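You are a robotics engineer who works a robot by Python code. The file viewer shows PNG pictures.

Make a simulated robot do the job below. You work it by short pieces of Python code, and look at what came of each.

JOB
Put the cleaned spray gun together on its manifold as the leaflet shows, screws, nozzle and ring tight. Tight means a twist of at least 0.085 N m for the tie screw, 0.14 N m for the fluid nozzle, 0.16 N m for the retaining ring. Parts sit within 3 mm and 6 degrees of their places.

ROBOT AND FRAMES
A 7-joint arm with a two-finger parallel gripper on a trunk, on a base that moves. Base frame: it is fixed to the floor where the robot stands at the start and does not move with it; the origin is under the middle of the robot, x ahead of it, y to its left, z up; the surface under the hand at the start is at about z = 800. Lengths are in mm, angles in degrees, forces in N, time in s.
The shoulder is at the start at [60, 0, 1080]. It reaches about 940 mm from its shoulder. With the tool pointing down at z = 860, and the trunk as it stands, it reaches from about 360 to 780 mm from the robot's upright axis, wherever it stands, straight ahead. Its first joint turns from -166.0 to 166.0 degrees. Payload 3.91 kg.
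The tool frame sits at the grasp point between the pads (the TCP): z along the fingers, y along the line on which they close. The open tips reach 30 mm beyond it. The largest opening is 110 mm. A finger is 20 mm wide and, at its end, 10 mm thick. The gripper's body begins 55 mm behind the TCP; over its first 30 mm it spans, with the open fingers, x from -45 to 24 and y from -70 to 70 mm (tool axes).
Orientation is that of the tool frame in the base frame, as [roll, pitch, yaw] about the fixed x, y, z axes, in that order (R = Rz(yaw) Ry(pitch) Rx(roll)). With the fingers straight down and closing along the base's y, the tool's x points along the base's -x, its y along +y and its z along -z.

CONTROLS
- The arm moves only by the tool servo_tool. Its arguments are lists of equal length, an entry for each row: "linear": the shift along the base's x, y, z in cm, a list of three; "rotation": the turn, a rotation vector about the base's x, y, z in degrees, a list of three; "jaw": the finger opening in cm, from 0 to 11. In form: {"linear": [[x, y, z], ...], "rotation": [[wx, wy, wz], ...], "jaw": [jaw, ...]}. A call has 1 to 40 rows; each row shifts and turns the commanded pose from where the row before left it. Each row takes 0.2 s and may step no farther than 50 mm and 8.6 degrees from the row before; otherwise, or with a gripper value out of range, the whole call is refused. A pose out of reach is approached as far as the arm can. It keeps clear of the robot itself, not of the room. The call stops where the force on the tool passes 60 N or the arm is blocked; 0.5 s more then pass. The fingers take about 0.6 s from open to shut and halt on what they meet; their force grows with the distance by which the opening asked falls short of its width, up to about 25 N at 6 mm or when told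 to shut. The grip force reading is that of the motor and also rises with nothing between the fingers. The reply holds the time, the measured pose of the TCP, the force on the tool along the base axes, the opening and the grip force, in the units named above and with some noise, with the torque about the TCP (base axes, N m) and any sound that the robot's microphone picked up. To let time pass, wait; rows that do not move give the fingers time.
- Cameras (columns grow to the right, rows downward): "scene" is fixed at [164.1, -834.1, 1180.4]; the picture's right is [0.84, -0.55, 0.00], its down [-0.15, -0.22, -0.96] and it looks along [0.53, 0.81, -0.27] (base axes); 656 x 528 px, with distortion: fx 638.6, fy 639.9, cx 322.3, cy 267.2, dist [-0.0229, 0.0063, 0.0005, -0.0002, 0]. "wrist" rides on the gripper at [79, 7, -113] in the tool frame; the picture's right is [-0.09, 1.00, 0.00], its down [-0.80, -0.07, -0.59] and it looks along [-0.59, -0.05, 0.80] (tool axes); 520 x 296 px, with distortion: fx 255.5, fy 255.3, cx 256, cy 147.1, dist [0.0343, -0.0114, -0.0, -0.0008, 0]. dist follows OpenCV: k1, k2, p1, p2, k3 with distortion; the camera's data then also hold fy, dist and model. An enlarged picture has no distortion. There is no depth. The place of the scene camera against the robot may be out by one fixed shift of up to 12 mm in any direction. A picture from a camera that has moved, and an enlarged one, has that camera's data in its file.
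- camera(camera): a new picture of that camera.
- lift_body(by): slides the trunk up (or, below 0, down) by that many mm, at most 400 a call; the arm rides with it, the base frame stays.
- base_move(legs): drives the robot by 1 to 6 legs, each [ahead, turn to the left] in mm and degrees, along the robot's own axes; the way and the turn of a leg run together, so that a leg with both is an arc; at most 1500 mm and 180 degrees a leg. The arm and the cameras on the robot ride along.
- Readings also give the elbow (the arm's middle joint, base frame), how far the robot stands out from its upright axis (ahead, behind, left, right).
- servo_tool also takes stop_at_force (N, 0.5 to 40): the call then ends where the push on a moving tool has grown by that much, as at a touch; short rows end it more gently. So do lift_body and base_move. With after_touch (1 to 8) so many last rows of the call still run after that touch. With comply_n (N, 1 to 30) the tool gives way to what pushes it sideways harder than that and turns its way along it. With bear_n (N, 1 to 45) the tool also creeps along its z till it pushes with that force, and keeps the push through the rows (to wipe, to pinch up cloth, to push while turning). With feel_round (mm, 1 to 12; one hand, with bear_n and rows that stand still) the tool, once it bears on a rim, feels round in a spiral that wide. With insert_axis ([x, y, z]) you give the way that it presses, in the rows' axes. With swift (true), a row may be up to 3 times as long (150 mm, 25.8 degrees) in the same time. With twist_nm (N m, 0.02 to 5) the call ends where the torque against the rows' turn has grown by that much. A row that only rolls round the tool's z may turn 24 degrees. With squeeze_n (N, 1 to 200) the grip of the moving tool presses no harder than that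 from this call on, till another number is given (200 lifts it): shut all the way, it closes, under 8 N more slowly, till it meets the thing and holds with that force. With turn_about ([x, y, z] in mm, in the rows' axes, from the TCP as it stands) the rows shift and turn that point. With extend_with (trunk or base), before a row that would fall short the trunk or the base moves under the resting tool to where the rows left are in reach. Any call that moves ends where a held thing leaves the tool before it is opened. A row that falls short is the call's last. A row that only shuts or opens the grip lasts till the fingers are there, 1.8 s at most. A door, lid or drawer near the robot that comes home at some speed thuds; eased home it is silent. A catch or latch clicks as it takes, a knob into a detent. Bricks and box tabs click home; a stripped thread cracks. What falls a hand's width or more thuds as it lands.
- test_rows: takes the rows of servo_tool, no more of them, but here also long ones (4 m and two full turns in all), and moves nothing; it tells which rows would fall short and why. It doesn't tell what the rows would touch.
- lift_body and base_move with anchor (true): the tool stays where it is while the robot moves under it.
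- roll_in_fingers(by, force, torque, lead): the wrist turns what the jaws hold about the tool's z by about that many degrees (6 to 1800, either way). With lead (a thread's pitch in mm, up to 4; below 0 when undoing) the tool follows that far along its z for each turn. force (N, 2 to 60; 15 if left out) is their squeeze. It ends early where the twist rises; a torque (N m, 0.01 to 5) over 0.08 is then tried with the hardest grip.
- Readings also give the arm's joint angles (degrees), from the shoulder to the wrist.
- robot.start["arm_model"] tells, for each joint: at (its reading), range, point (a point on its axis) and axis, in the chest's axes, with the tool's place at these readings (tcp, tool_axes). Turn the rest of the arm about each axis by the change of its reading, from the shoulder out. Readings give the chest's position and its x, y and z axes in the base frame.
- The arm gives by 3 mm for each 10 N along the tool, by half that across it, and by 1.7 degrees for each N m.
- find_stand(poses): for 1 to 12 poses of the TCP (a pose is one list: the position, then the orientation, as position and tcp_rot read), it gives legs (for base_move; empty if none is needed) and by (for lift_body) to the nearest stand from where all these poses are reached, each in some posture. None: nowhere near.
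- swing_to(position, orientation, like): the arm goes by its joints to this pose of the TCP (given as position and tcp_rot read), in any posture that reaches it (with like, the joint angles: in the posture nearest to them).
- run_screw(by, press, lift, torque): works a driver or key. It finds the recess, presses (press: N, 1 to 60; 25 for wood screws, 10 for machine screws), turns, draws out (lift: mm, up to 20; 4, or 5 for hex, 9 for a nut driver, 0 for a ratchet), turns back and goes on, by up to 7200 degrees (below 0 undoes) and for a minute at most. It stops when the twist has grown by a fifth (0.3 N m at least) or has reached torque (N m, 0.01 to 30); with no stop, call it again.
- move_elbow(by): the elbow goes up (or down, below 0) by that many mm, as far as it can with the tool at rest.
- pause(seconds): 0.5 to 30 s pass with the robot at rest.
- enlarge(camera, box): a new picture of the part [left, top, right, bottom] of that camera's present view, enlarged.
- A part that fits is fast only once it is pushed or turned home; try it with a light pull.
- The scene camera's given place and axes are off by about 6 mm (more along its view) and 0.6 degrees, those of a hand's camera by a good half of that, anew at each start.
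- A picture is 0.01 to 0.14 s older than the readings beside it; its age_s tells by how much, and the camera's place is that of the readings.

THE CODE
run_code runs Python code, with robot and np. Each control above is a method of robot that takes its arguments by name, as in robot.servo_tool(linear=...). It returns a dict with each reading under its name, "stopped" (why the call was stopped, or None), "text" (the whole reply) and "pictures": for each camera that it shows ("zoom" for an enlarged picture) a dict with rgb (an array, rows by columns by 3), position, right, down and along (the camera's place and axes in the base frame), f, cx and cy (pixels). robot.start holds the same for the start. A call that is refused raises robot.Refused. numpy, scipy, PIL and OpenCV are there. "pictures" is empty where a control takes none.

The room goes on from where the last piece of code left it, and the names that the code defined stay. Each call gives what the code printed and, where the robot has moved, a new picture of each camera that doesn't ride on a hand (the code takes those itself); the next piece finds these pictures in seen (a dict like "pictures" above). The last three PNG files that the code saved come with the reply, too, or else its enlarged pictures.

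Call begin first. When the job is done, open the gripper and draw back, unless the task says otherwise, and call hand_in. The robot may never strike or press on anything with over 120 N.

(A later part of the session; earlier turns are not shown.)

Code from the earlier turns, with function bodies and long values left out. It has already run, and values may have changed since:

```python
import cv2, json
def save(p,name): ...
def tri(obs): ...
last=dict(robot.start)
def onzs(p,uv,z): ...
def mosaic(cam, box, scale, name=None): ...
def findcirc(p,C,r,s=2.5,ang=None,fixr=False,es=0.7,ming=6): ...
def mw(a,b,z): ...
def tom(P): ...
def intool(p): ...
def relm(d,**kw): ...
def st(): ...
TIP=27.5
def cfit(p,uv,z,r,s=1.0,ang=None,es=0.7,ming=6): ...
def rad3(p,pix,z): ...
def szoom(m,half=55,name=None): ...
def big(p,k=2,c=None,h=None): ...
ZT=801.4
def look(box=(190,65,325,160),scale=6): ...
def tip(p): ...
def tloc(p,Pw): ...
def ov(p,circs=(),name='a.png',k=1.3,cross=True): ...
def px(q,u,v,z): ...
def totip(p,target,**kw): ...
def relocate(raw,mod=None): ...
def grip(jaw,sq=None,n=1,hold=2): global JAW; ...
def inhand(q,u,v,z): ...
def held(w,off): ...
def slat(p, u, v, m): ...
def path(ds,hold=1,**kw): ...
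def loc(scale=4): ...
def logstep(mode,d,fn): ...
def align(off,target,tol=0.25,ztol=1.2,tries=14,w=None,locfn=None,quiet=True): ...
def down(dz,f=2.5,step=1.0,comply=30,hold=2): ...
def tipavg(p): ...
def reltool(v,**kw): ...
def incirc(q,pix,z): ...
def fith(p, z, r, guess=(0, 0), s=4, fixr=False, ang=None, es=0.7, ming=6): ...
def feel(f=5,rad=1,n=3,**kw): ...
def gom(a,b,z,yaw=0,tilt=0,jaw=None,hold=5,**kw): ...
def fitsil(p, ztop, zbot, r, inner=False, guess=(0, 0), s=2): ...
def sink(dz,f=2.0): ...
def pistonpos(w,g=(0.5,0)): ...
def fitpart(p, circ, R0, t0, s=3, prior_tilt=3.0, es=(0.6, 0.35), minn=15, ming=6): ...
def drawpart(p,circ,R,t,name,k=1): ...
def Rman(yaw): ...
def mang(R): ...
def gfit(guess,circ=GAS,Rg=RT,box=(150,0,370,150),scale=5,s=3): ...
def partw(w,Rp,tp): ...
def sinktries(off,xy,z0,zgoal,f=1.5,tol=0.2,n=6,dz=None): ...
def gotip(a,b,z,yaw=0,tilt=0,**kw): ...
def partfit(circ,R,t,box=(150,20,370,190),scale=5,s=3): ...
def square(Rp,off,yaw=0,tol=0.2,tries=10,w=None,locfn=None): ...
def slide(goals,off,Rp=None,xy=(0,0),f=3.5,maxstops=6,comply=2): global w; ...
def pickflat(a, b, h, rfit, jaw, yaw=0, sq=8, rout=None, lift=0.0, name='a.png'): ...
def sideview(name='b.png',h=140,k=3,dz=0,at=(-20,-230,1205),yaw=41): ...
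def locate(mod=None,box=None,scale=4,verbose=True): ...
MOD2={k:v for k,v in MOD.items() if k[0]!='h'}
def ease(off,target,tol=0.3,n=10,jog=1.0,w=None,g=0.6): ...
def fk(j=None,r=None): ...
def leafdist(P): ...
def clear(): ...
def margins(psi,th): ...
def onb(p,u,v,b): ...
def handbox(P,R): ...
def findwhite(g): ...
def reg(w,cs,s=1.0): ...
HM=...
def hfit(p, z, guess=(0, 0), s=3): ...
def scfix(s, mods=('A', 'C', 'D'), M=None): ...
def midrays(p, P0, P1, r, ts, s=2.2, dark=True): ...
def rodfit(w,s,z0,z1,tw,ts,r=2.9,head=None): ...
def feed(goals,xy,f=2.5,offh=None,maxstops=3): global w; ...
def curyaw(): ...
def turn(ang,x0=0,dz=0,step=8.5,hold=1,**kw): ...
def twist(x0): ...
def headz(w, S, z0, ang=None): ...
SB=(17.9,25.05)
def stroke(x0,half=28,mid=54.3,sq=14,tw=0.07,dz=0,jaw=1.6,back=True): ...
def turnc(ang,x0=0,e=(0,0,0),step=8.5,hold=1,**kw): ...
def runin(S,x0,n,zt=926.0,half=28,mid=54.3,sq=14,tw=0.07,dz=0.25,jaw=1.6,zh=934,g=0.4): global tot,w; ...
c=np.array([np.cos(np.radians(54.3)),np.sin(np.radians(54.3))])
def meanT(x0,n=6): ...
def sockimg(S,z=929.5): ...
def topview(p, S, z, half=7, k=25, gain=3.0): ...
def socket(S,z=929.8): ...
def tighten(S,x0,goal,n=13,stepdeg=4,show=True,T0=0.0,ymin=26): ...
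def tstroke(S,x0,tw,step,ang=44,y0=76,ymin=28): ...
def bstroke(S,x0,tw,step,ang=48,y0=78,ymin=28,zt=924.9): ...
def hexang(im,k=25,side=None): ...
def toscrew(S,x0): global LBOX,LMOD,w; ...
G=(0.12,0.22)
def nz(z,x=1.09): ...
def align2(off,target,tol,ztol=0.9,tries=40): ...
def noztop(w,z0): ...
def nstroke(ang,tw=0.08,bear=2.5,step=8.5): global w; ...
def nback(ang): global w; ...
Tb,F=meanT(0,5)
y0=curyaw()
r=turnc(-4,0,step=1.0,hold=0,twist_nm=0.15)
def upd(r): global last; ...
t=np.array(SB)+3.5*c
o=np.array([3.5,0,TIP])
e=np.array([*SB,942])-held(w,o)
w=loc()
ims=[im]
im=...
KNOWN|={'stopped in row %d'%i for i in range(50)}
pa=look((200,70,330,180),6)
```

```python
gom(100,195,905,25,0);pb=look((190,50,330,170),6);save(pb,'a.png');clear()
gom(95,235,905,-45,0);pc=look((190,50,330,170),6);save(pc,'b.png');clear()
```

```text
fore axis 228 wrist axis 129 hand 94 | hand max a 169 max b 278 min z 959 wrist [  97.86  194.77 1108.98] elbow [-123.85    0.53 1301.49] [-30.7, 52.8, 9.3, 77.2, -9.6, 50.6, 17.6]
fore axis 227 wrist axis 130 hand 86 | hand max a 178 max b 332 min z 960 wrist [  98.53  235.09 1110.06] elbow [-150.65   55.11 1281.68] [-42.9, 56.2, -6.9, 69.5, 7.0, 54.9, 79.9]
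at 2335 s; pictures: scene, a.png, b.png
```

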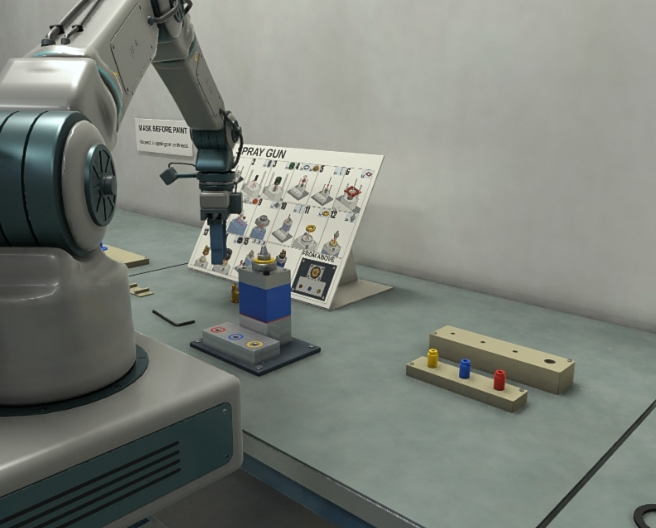

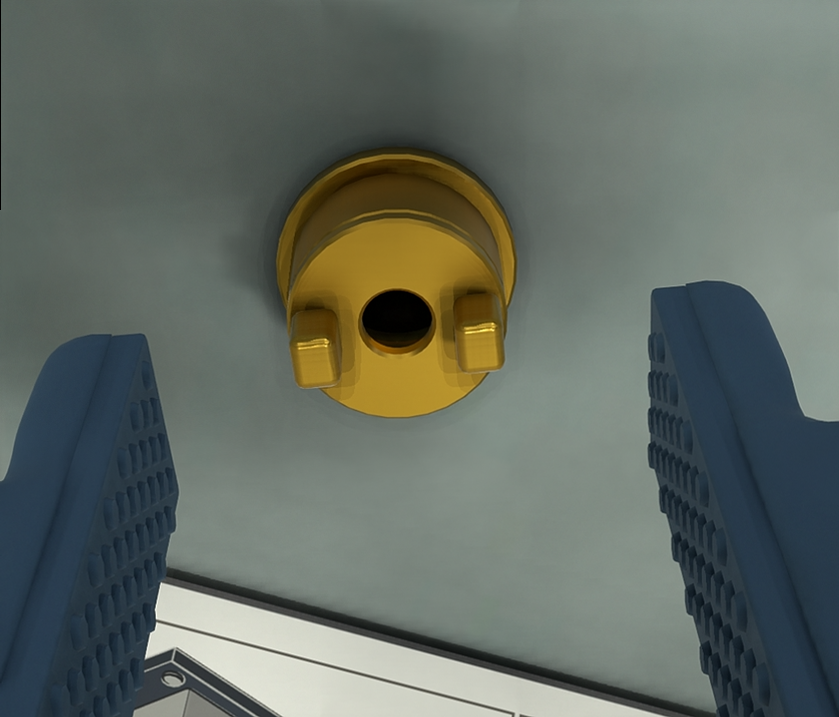

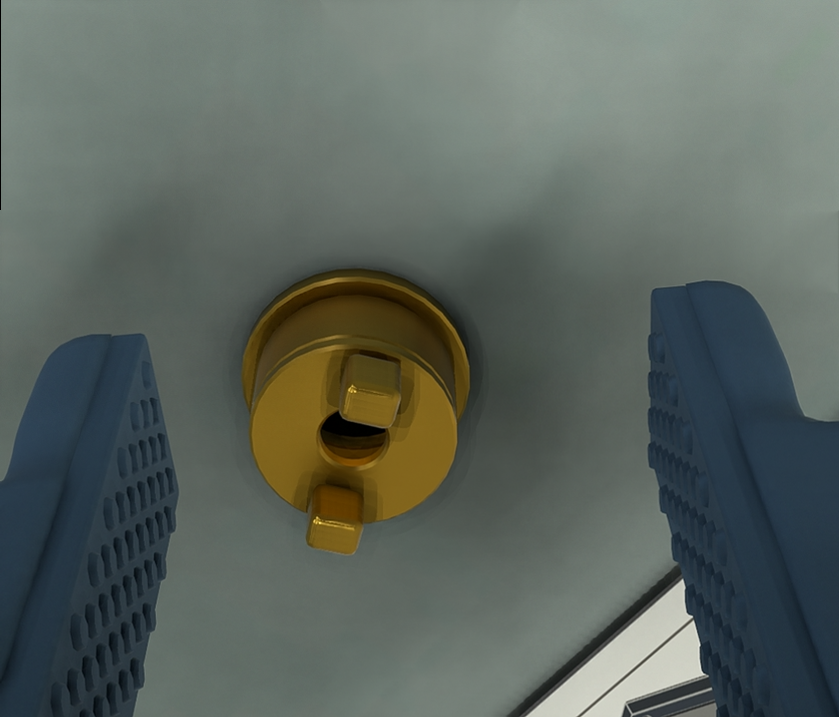

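```python
for nm,L in (('hole',[(376,290),(397,322),(354,436)]),('h1',[(315,352),(315,366),(334,536)]),('h2',[(438,287),(482,351),(369,409)])):
    P,res=tri([(p,*uv) for p,uv in zip((pa,pb,pc),L)]);print(nm,tom(P),res);globals()['P'+nm]=tom(P)
d=Ph2-Ph1;print('horn line yaw',np.degrees(np.arctan2(-d[0],d[1])),np.linalg.norm(d))
for p in(pa,pb,pc):
    dd=p['position']-mw(*Phole);a0=np.arctan2(dd[1],dd[0])
    near=a0+np.radians(np.linspace(-80,80,40));far=near+np.pi
    for z,r,an in((Phole[2],4.5,None),(Phole[2]-0.5,14,far),(ZT+0.5,17,near)):
        o=findcirc(p,mw(Phole[0],Phole[1],z),r,1.5,ang=an,es=1.0)
        if o: print('  ',tom(o['C']),'r %.2f'%o['r'],o['n'],'%.2f'%o['sd'])
    print()
```

```text
hole [115.09 200.16 823.28] [1.33, 0.55, 0.92]
h1 [119.74 189.98 833.77] [1.08, 0.27, 0.87]
h2 [109.93 210.15 834.09] [0.87, 0.18, 0.71]
horn line yaw 25.9475841407117 22.433501453286535
   [115.79 199.91 823.28] r 4.55 47 0.08
   [117.87 201.34 822.78] r 13.66 15 0.06
   [117.02 199.96 801.9 ] r 17.82 31 0.06

   [114.   199.71 823.28] r 4.58 43 0.08
   [114.56 199.78 822.78] r 15.45 32 0.07
   [114.66 200.46 801.9 ] r 16.40 32 0.08

   [113.62 201.1  823.28] r 4.71 34 0.06
   [114.52 200.16 822.78] r 15.29 36 0.07
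   [115.86 199.47 801.9 ] r 17.32 26 0.08
at 2335 s; pictures: none, as the robot has not moved
```

```python
s=mosaic('scene',(285,243,345,307),6);im=cv2.resize(s['rgb'],None,fx=2.5,fy=2.5,interpolation=cv2.INTER_CUBIC);save(im,'a.png');print(im.shape)
```

```text
(1318, 1640, 3)
at 2335 s; pictures: a.png
```

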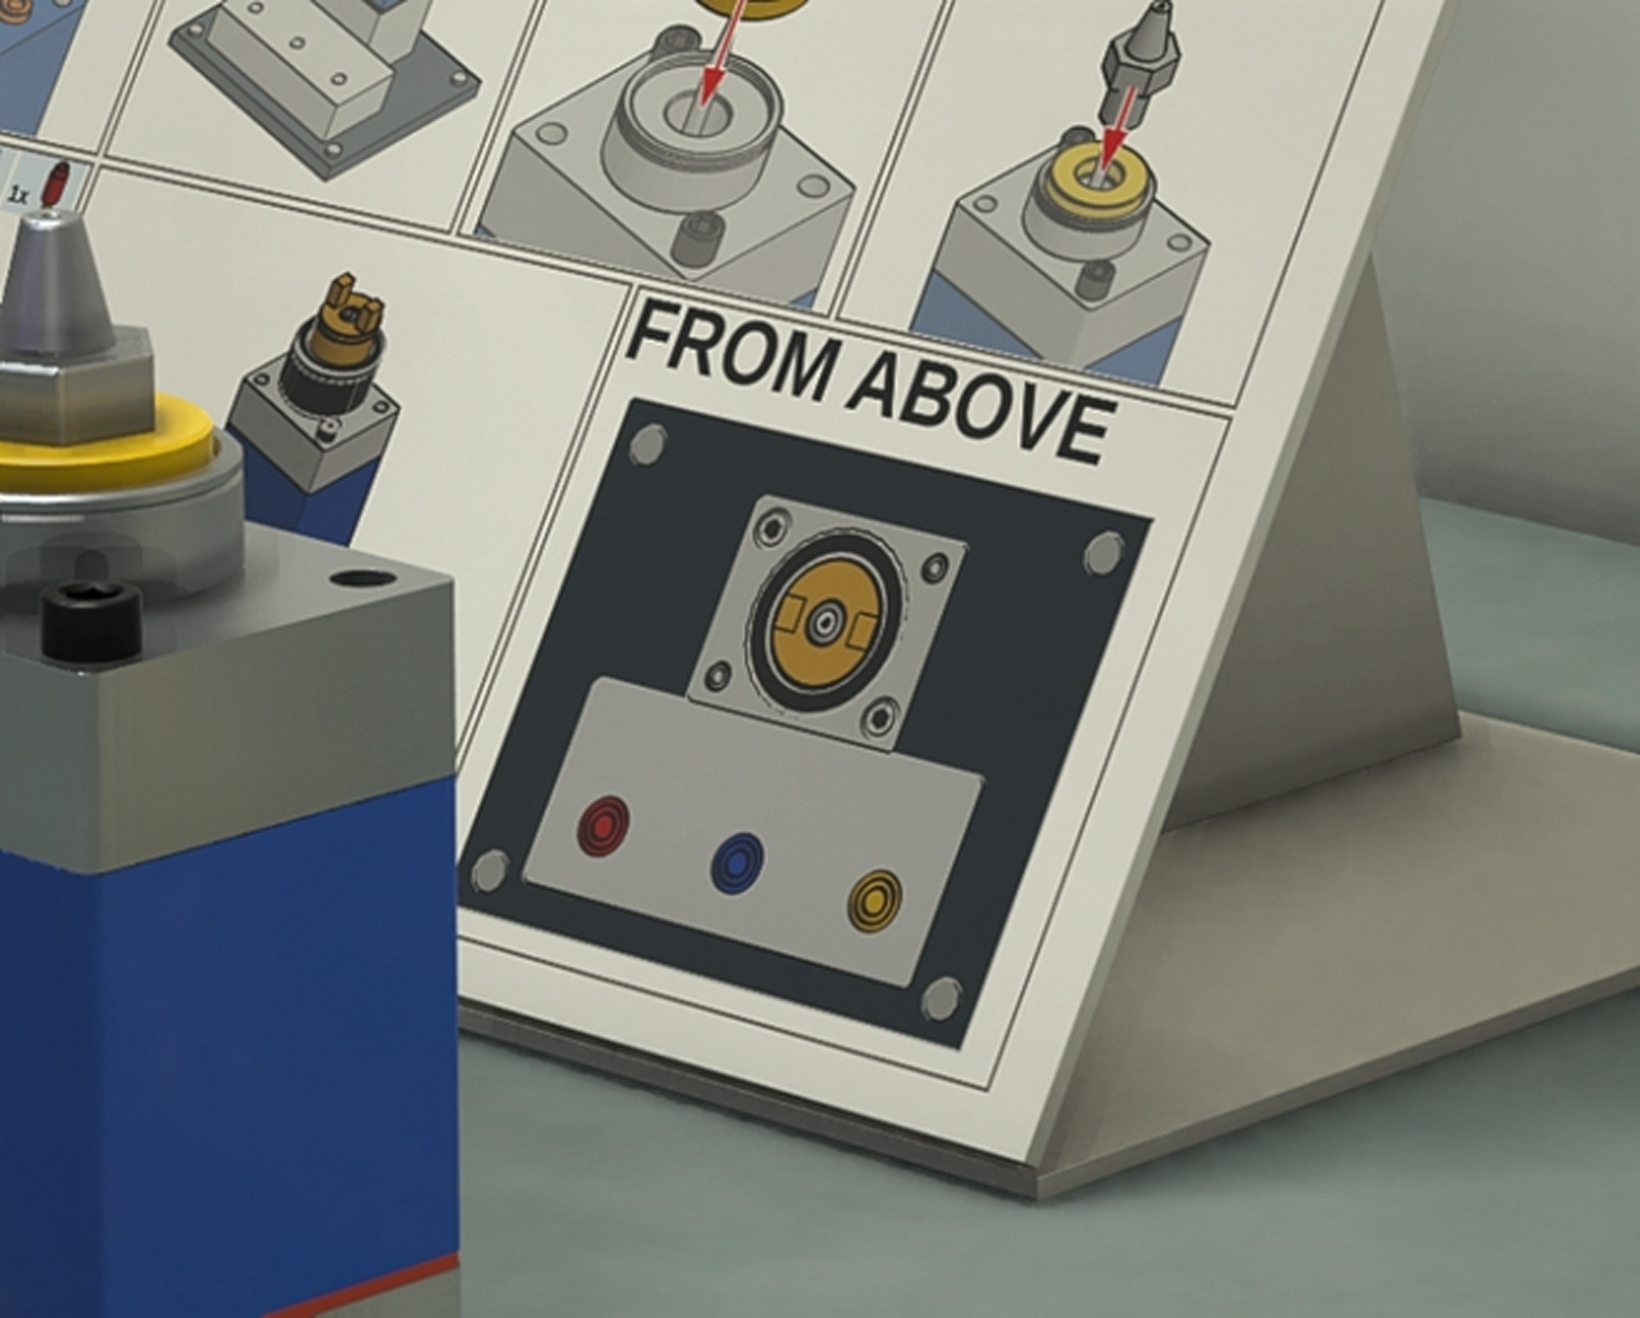

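```python
ZC=823.3
gom(114.5,200.2,900,26,0,jaw=4.6,hold=0);gom(114.5,200.2,ZC+TIP+17,26,0,step=10);clear()
p=look();zt=tipavg(p)[2];f=fith(p,TIP+zt-ZC,4.6,s=4);print(zt,f)
reltool([f[0],f[1],zt-ZC-2],hold=4,step=5,stop_at_force=3);p=look();zt=tipavg(p)[2];f=fith(p,TIP+zt-ZC,4.6,s=4);print(zt,f)
reltool([f[0]*.8,f[1]*.8,zt-812],hold=4,step=3,stop_at_force=3);p=look((190,65,325,175));zt=tipavg(p)[2];f=fith(p,TIP+zt-ZC,4.6,s=4);print(zt,f);st();clear();save(p,'a.png')
```

```text
fore axis 195 wrist axis 96 hand 61 | hand max a 186 max b 282 min z 922 wrist [ 115.34  198.51 1072.1 ] elbow [-108.16    9.93 1268.14] [-30.8, 58.5, 8.5, 72.1, -9.4, 49.8, 15.5]
838.8529192680755 [-0.14  1.07 43.05  4.5  43.    0.08]
825.8353868651625 [-1.48  1.08 30.04  4.47 41.    0.08]
810.6652062785613 [-0.09  0.24 14.87  4.38 39.    0.08]
t 2342.6 m [113.71 199.36 838.4 ] ypr [25.86  0.1   0.2 ] F [-0.2, -0.1, -0.4] [-0.01, 0.12, 0.16] T [-0.01, 0.03, 0.0] w 45.8 g 0.1 
fore axis 181 wrist axis 83 hand 48 | hand max a 185 max b 282 min z 893 wrist [ 114.55  199.55 1042.85] elbow [-102.13   15.53 1250.52] [-31.1, 61.4, 8.2, 71.5, -9.6, 47.6, 15.7]
at 2343 s; pictures: scene, a.png
```

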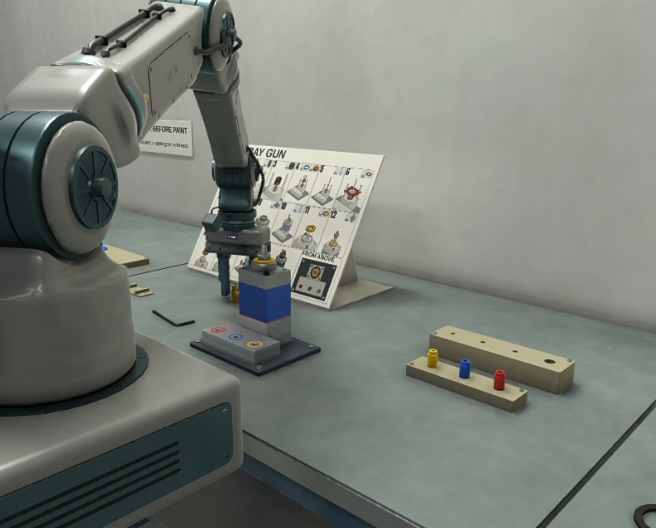

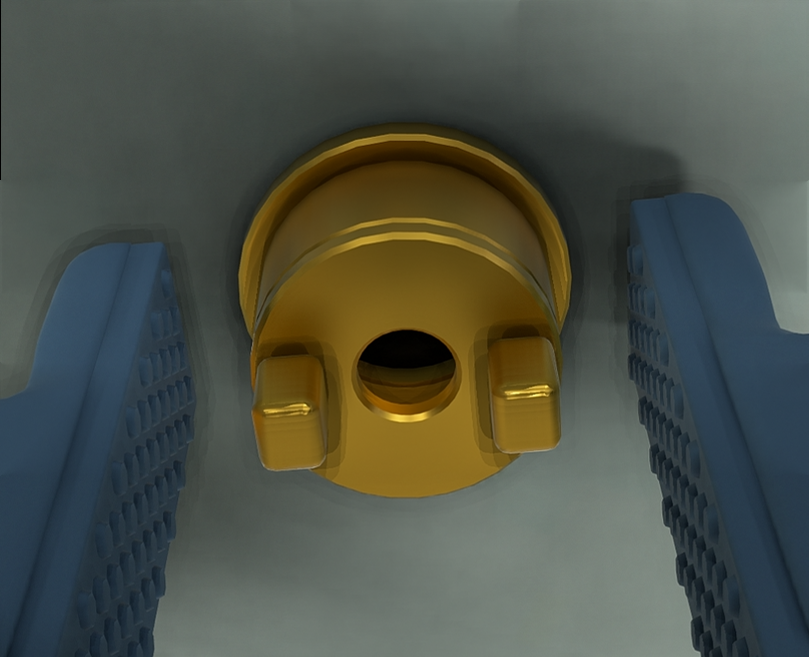

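```python
grip(3.6,hold=0);grip(0,sq=15,hold=3);st()
relm((0,0,25),step=8,hold=1,stop_at_force=6);st()
relm((-50,0,60),step=25,hold=0);gom(30,150,1040,0,0,hold=0);gom(0,60,1035,0,0)
p=look((190,65,325,175));save(p,'a.png');m=tip(p);s=scfix(szoom((0,40,985),62),mods=('C','D'))[0] if False else szoom(m);save(big(s,4,m,120),'b.png');st()
```

```text
t 2344.4 m [114.96 200.7  839.3 ] ypr [25.86  0.1   0.2 ] F [-0.2, 0.3, 0.3] [0.06, -0.14, -0.19] T [0.01, 0.0, -0.05] w 30.7 g 15.0 
t 2345.9 m [114.55 200.29 862.1 ] ypr [25.86  0.1   0.2 ] F [0.2, 0.2, -1.6]  T [0.0, 0.0, 0.0] w 30.7 g 14.3 
t 2350.3 m [   2.96   58.85 1033.3 ] ypr [ 0.16 -0.   -0.  ] F [-0.1, 0.2, -0.7] [-0.12, -0.43, -0.72] T [-0.01, 0.02, -0.01] w 30.7 g 14.6
at 2350 s; pictures: scene, a.png, b.png
```

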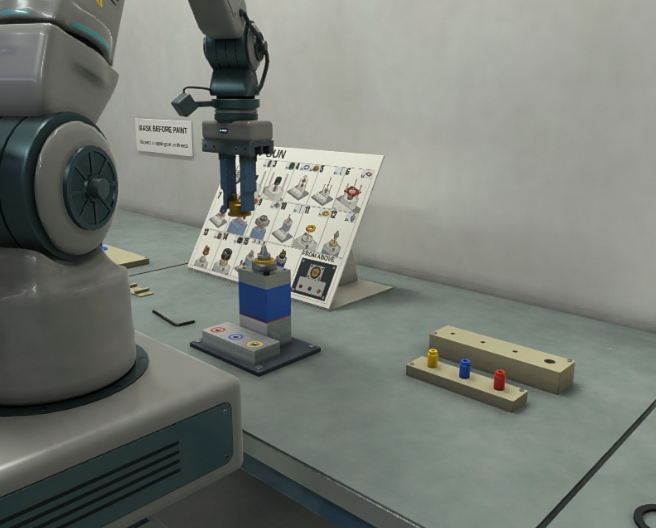

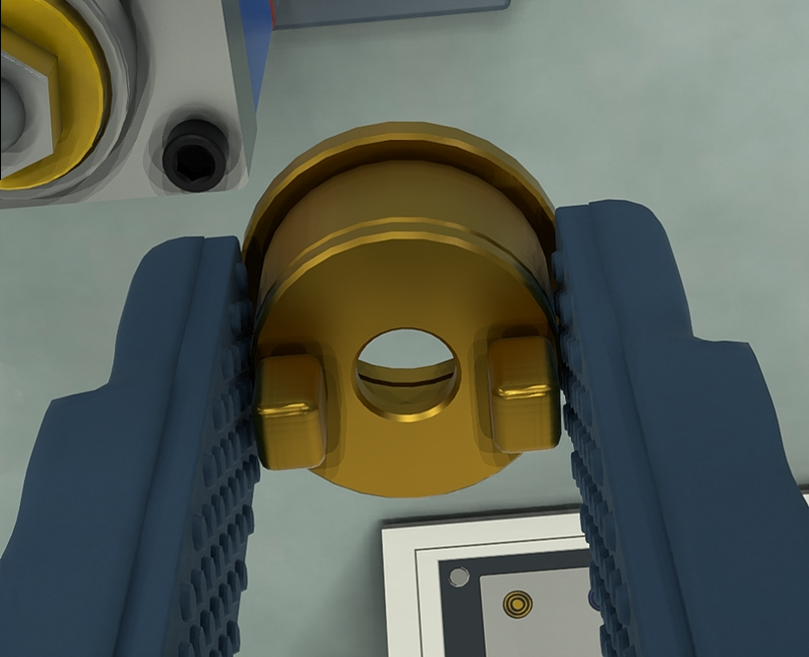

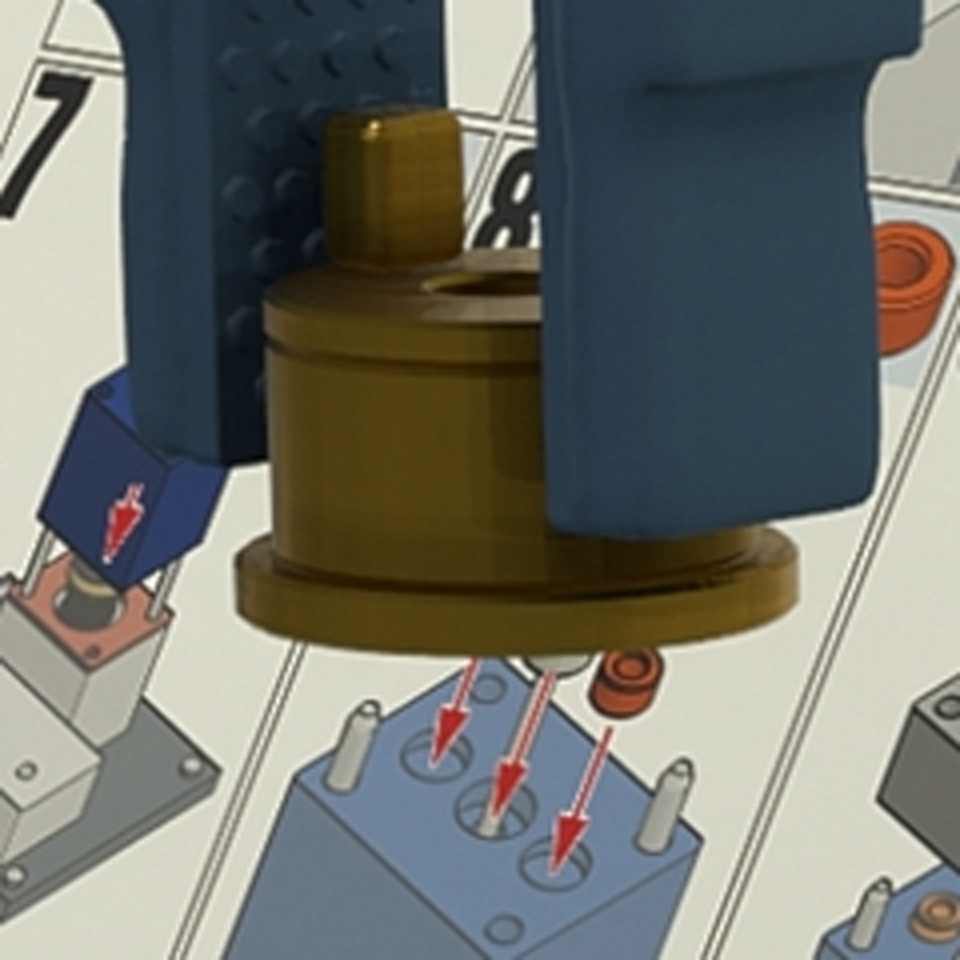

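```python
gom(0,0.2,1025,0,0,step=15,hold=2);gom(0,0.2,1005,0,0,step=6)
LMOD={**MOD2,**{k:HM[k] for k in 'CD'}};LBOX=(165,0,355,175);w=loc(5);print(list(w['obs']))
p=look((190,65,325,175));t=intool(p)
NEARA=np.radians(np.linspace(-65,65,40));FARA=np.radians(np.linspace(145,215,24))
print('hole',fith(p,15.0,4.9,s=2,ang=np.radians(np.linspace(100,260,30))),fith(p,15.0,4.5,s=2,ang=NEARA))
print('top far',fith(p,15.3,15.4,s=2,ang=FARA,fixr=True),'top near',fith(p,15.0,15.0,s=1.5,ang=NEARA))
print('flange',fith(p,36.7,18,s=2,ang=NEARA))
def cp(z,x=0,y=0.1): return held(w,np.array([x,y,z]))
tp=cp(37);s=scfix(szoom(tp,55),mods=('C','D'))[0]
ov(big(s,4,cp(30),130),[(*cp(15),15.5),(*cp(33.5),18),(*tp,18)],'b.png',k=1)
ov(big(w,2,cp(26),230),[(*cp(15),15.5),(*cp(33.5),18),(*tp,18),(*cp(15),4.5)],'a.png',k=1);print(tp)
```

```text
['rv3', 'rv4', 'C']
hole [-0.33 -0.13 15.    5.46 21.    0.07] [-0.86  0.16 15.    5.02 40.    0.02]
top far [-1.    0.14 15.3  15.4  24.    0.03] top near [-1.15  0.14 15.   15.   39.    0.03]
flange [-1.68  0.06 36.7  18.09 36.    0.04]
[ -1.02  -0.89 967.03]
at 2354 s; pictures: scene, b.png, a.png
```

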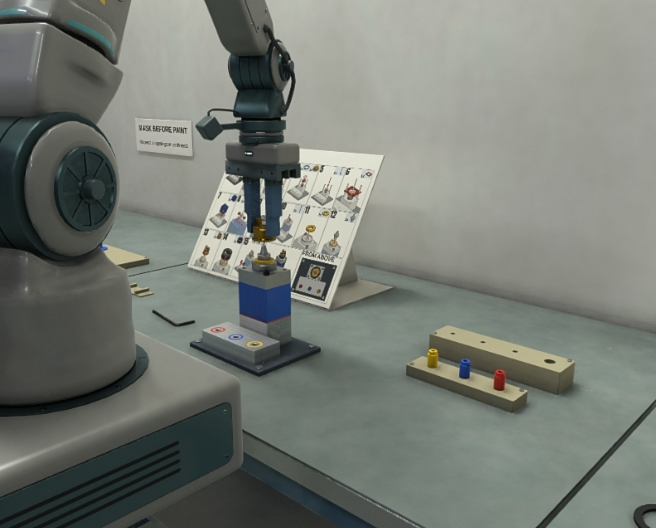

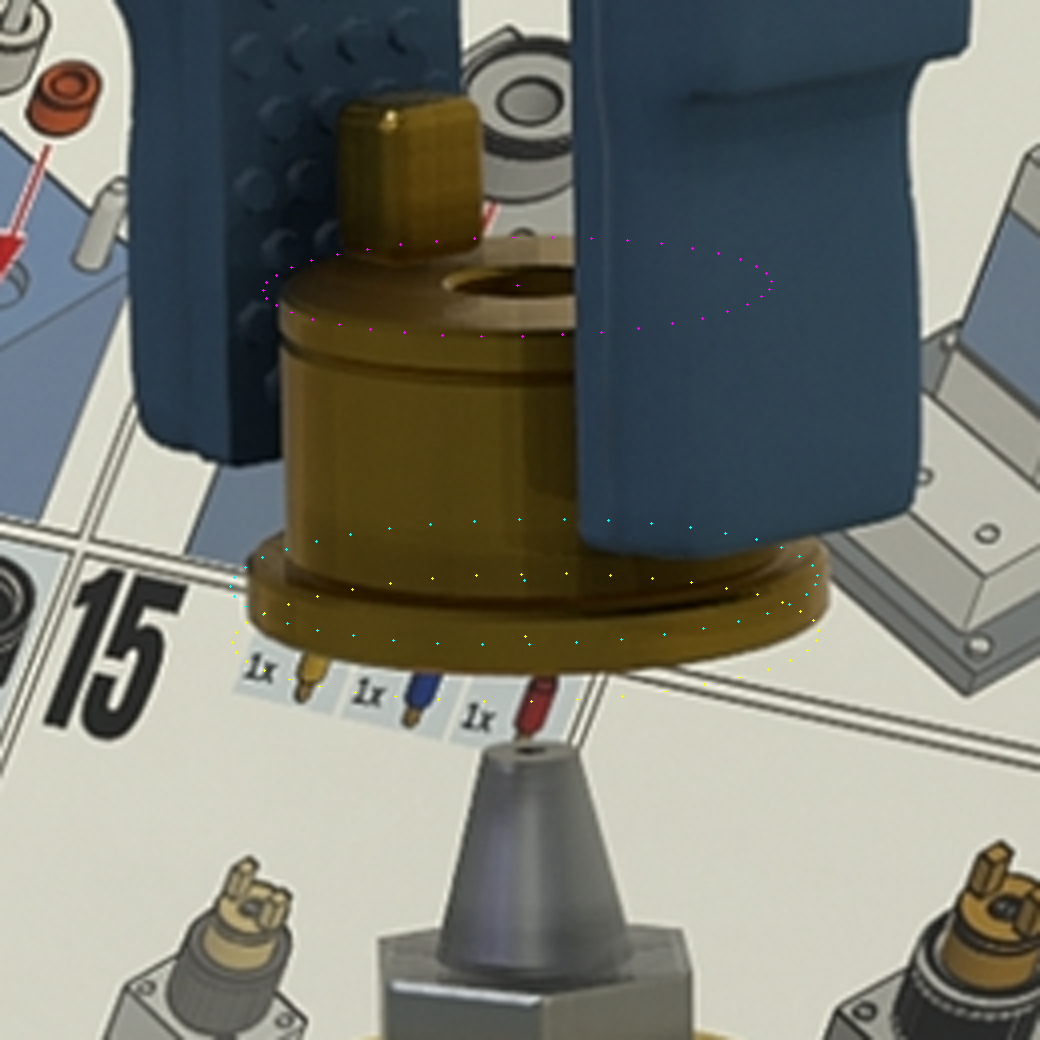

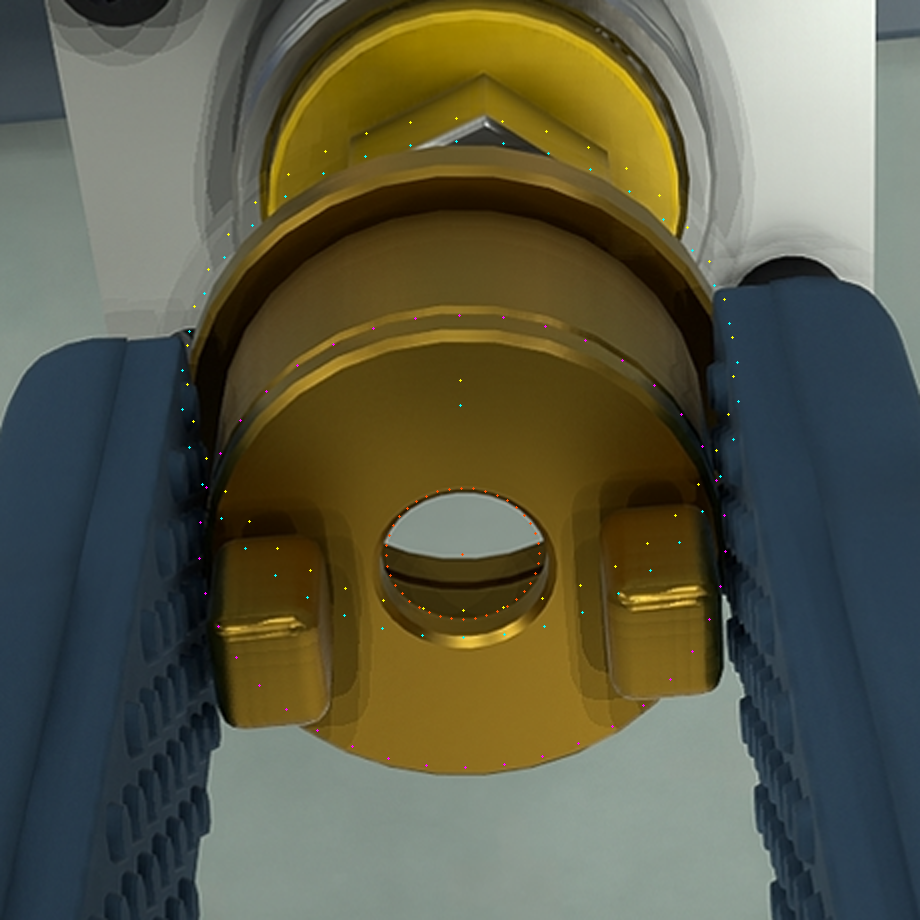

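```python
off=np.array([-1.1,0.12,35.3])
Q=onzs(t,np.array([(291,440),(527,422)],float),4.6);d=Q[1]-Q[0];print('horns in tool',Q,np.degrees(np.arctan2(d[0],d[1])))
w=align2(off,(*G,962),0.5,ztol=1.2)
r=sink(held(w,off)[2]-949,1.5);w=loc();print(held(w,off))
w=align2(off,(*G,948.5),0.3)
r=sink(held(w,off)[2]-934.5,2.0);upd(robot.pause(seconds=0.5));w=loc();print(held(w,off),list(w['obs']));st()
s=scfix(szoom((0,0,945),55),mods=('C','D'))[0];save(big(s,4,(0,0,948),120),'b.png');save(w,'a.png')
```

```text
horns in tool [[ -0.74 -10.71   4.6 ]
 [ -0.84  11.39   4.6 ]] -0.23698387530784856
aligned after 5 err [-0.01  0.16  0.78] feat 3
[  0.19  -0.58 948.88]
aligned after 10 err [-0.07  0.26  0.01] feat 3
STOPPED the force on the tool changed by as much as was asked; the commanded pose is now
[  0.57   0.61 938.83] ['rv3', 'rv4', 'C']
t 2371.0 m [ -0.21   0.84 974.9 ] ypr [-0.24 -0.   -0.1 ] F [0.5, -0.1, 0.7] [0.32, -0.05, 0.38] T [0.03, -0.03, 0.0] w 30.7 g 15.3
at 2371 s; pictures: scene, b.png, a.png
```

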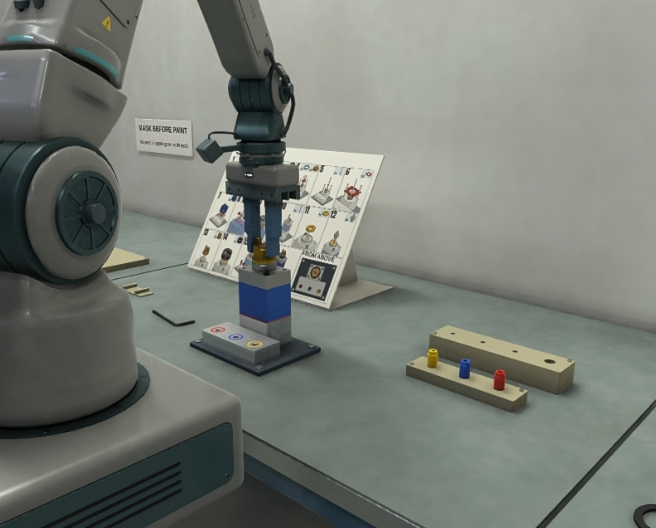

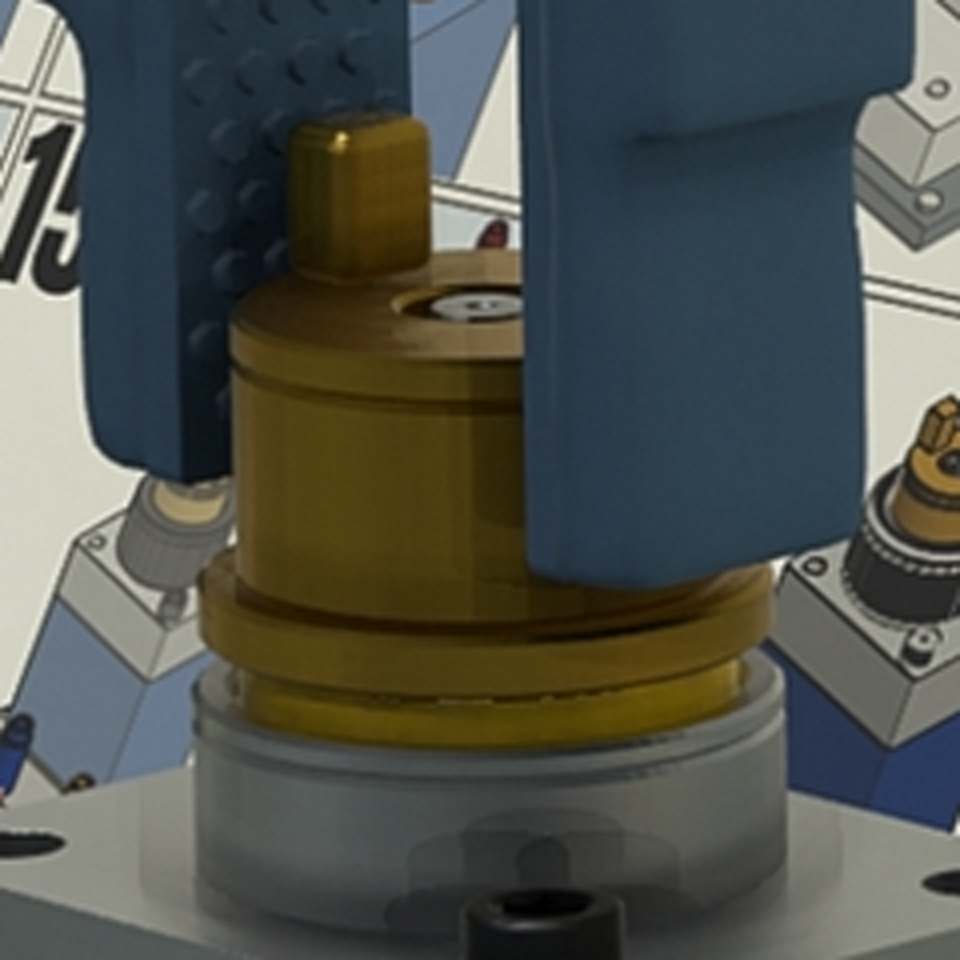

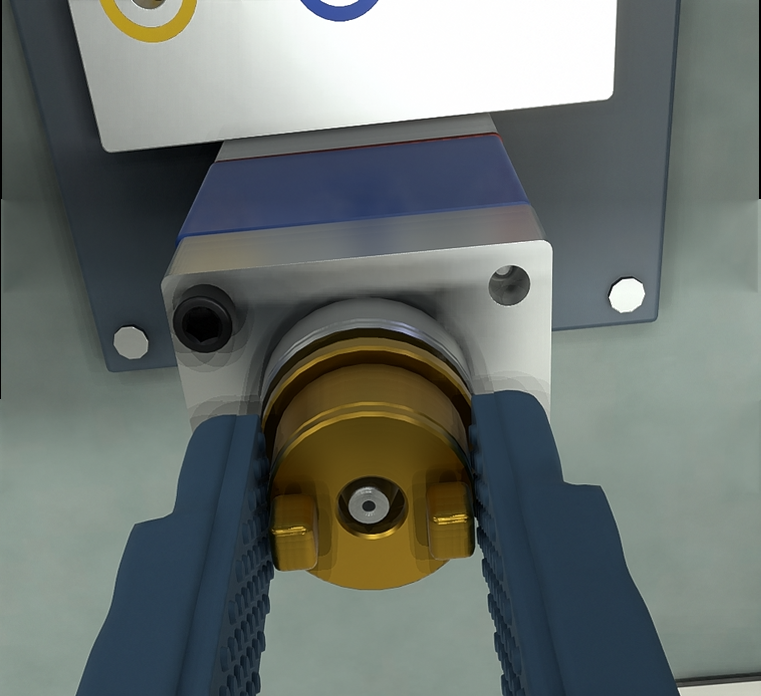

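```python
for i in range(6):
    m=held(w,off);e=np.array(G)-m[:2]
    if np.hypot(*e)<0.3: break
    path([(e[0]*0.6,e[1]*0.6,0)],hold=3,stop_at_force=3);w=loc();print(held(w,off),last.get('mean force'))
sink(1.5,1.5);w=loc();print(held(w,off))
grip(4.4,hold=2);upd(robot.lift_body(by=30));upd(robot.pause(seconds=0.5))
def capmeasure(name='a.png'):
    w=loc(5);o1=findcirc(w,mw(*G,959.2),0.99,1.5,fixr=True)
    d=w['position']-mw(*G,959);a0=np.arctan2(d[1],d[0])
    o2=findcirc(w,mw(*G,959.1),5.02,1.5,ang=a0+np.radians(np.linspace(-70,70,40)),fixr=True)
    o3=findcirc(w,mw(*G,958.8),15.4,1.5,ang=a0+np.radians(np.linspace(145,215,30)),fixr=True)
    print('nozzle',tom(o1['C']),'hole',tom(o2['C']),'far rim',tom(o3['C']));return w
w=capmeasure();save(w,'a.png');save(topview(w,G,969.5,half=25,k=16,gain=1.0),'b.png')
```

```text
[  0.57   0.61 938.82] [0.81, 0.05, 0.21]
[  0.49  -0.49 938.89] [-0.46, 0.18, -0.01]
[  0.49  -0.49 938.88] [-0.45, 0.4, 0.37]
[  0.51  -0.48 938.86] [-0.38, -0.3, 0.01]
[ -0.08   0.36 938.88] [0.21, -0.02, 0.43]
STOPPED the force on the tool changed by as much as was asked; the commanded pose is now
[ -0.03   0.44 938.83]
nozzle [  0.18   0.23 959.2 ] hole [ -0.51   0.44 959.1 ] far rim [ -0.04   0.42 958.8 ]
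at 2379 s; pictures: scene, a.png, b.png
```

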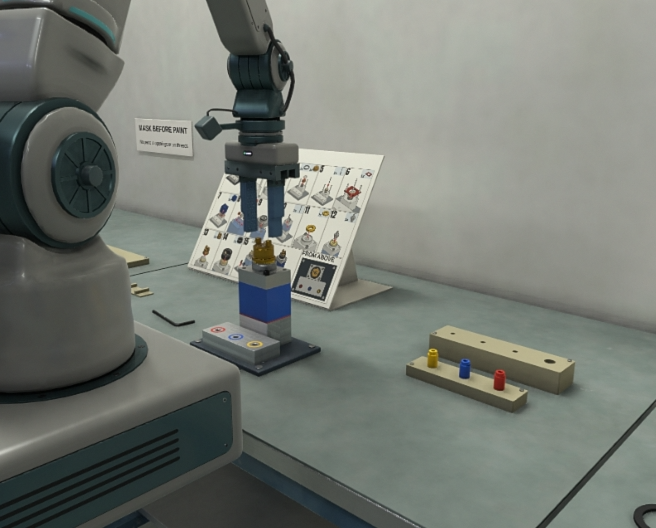

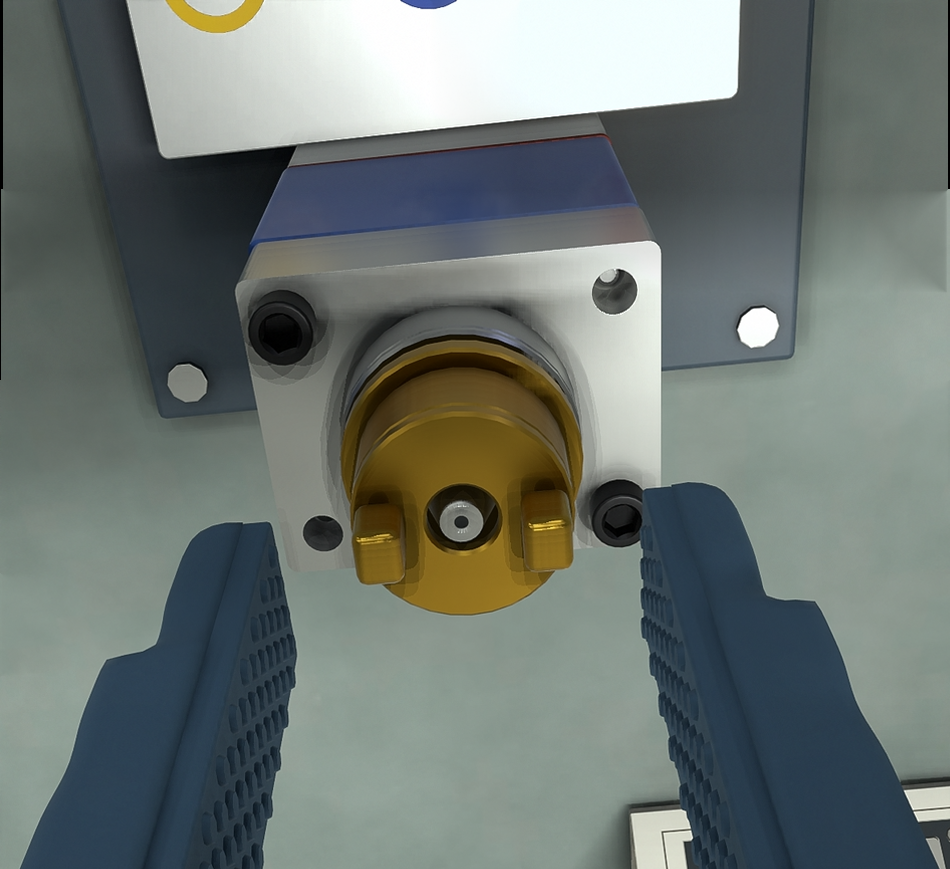

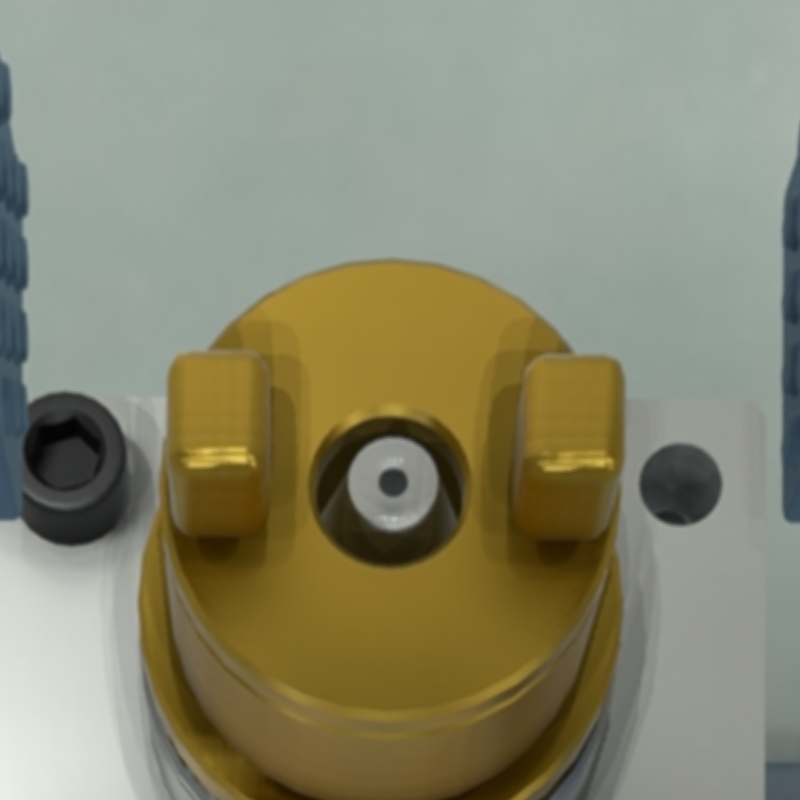

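```python
relm((0,0,45),step=15,hold=0);gom(-110,370,1040,0,0,jaw=6.5,hold=0)
gom(-120,372,920,0,0);pa=look((180,40,340,175),5);save(pa,'a.png');print(tipavg(pa));clear()
gom(-90,400,905,-70,0);pb=look((180,40,340,175),5);save(pb,'b.png');clear()
save(big(szoom((-100,375,815)),3,(-100,375,815),100),'c.png')
```

```text
[-120.13  369.96  889.78]
fore axis 426 wrist axis 331 hand 314 | hand max a -75 max b 439 min z 971 wrist [-120.05  369.87 1123.25] elbow [-236.74  103.69 1321.92] [-58.3, 51.2, 6.9, 79.7, -7.1, 49.4, 67.1]
fore axis 395 wrist axis 300 hand 251 | hand max a -8 max b 513 min z 964 wrist [ -89.45  403.99 1115.18] elbow [-258.06  142.09 1279.23] [-66.5, 58.6, -9.5, 66.0, 9.7, 56.3, 126.1]
at 2388 s; pictures: scene, a.png, b.png, c.png
```

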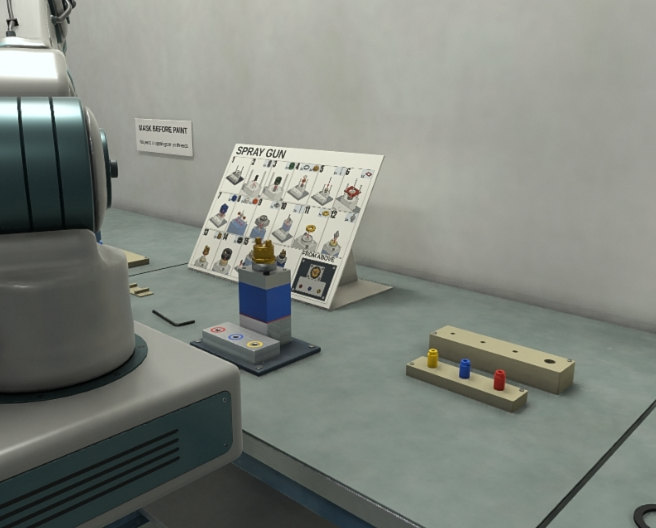

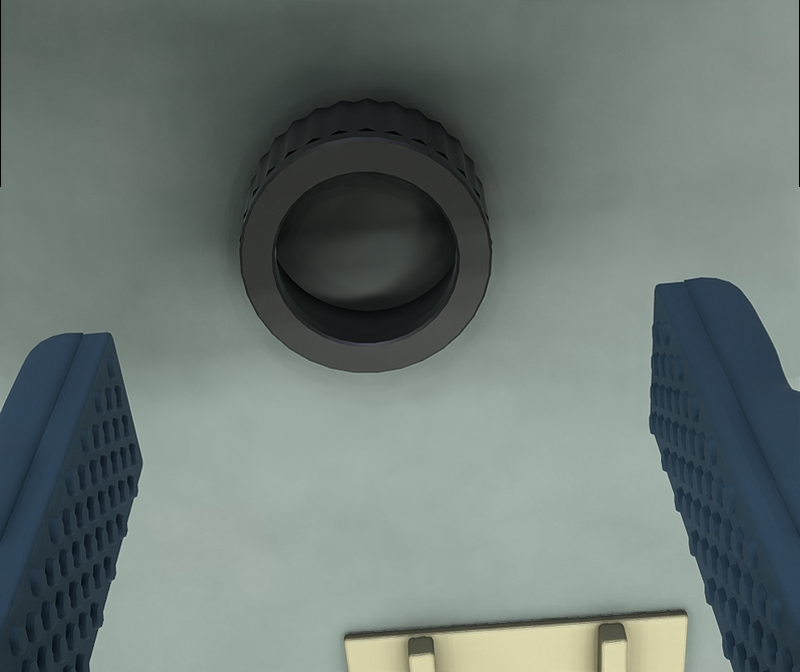

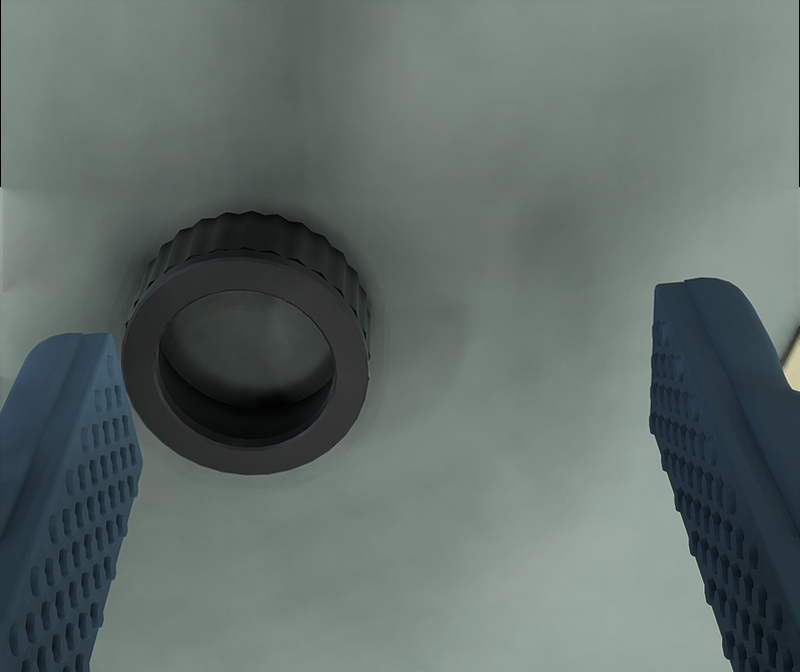

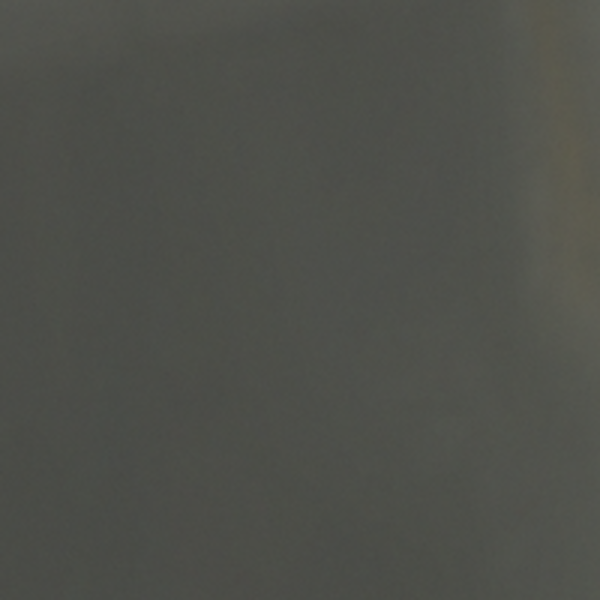

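```python
P,res=tri([(pa,366,260),(pb,246,371)]);PR=tom(P);print(PR,res)
cs=[]
for p in(pa,pb):
    dd=p['position']-P;a0=np.arctan2(dd[1],dd[0]);near=a0+np.radians(np.linspace(-80,80,40));far=near+np.pi
    for z,r,an in((PR[2],16.3,near),(PR[2],22.3,far)):
        o=findcirc(p,mw(PR[0],PR[1],z),r,2,ang=an,es=1.0,ming=3)
        if o: print('  ',tom(o['C']),'r %.2f'%o['r'],o['n'],'%.2f'%o['sd'])
ov(pa,[(*PR,16.3),(*PR,22.3),(PR[0],PR[1],ZT,23),(PR[0],PR[1],ZT,19)],'a.png')
```

```text
[-106.04  366.48  822.13] [0.18, 0.18]
   [-105.42  366.22  822.13] r 16.50 39 0.03
   [-105.6   366.25  822.13] r 22.16 40 0.04
   [-106.36  366.3   822.13] r 15.90 33 0.03
   [-106.3   366.4   822.13] r 21.94 40 0.04
at 2388 s; pictures: a.png
```

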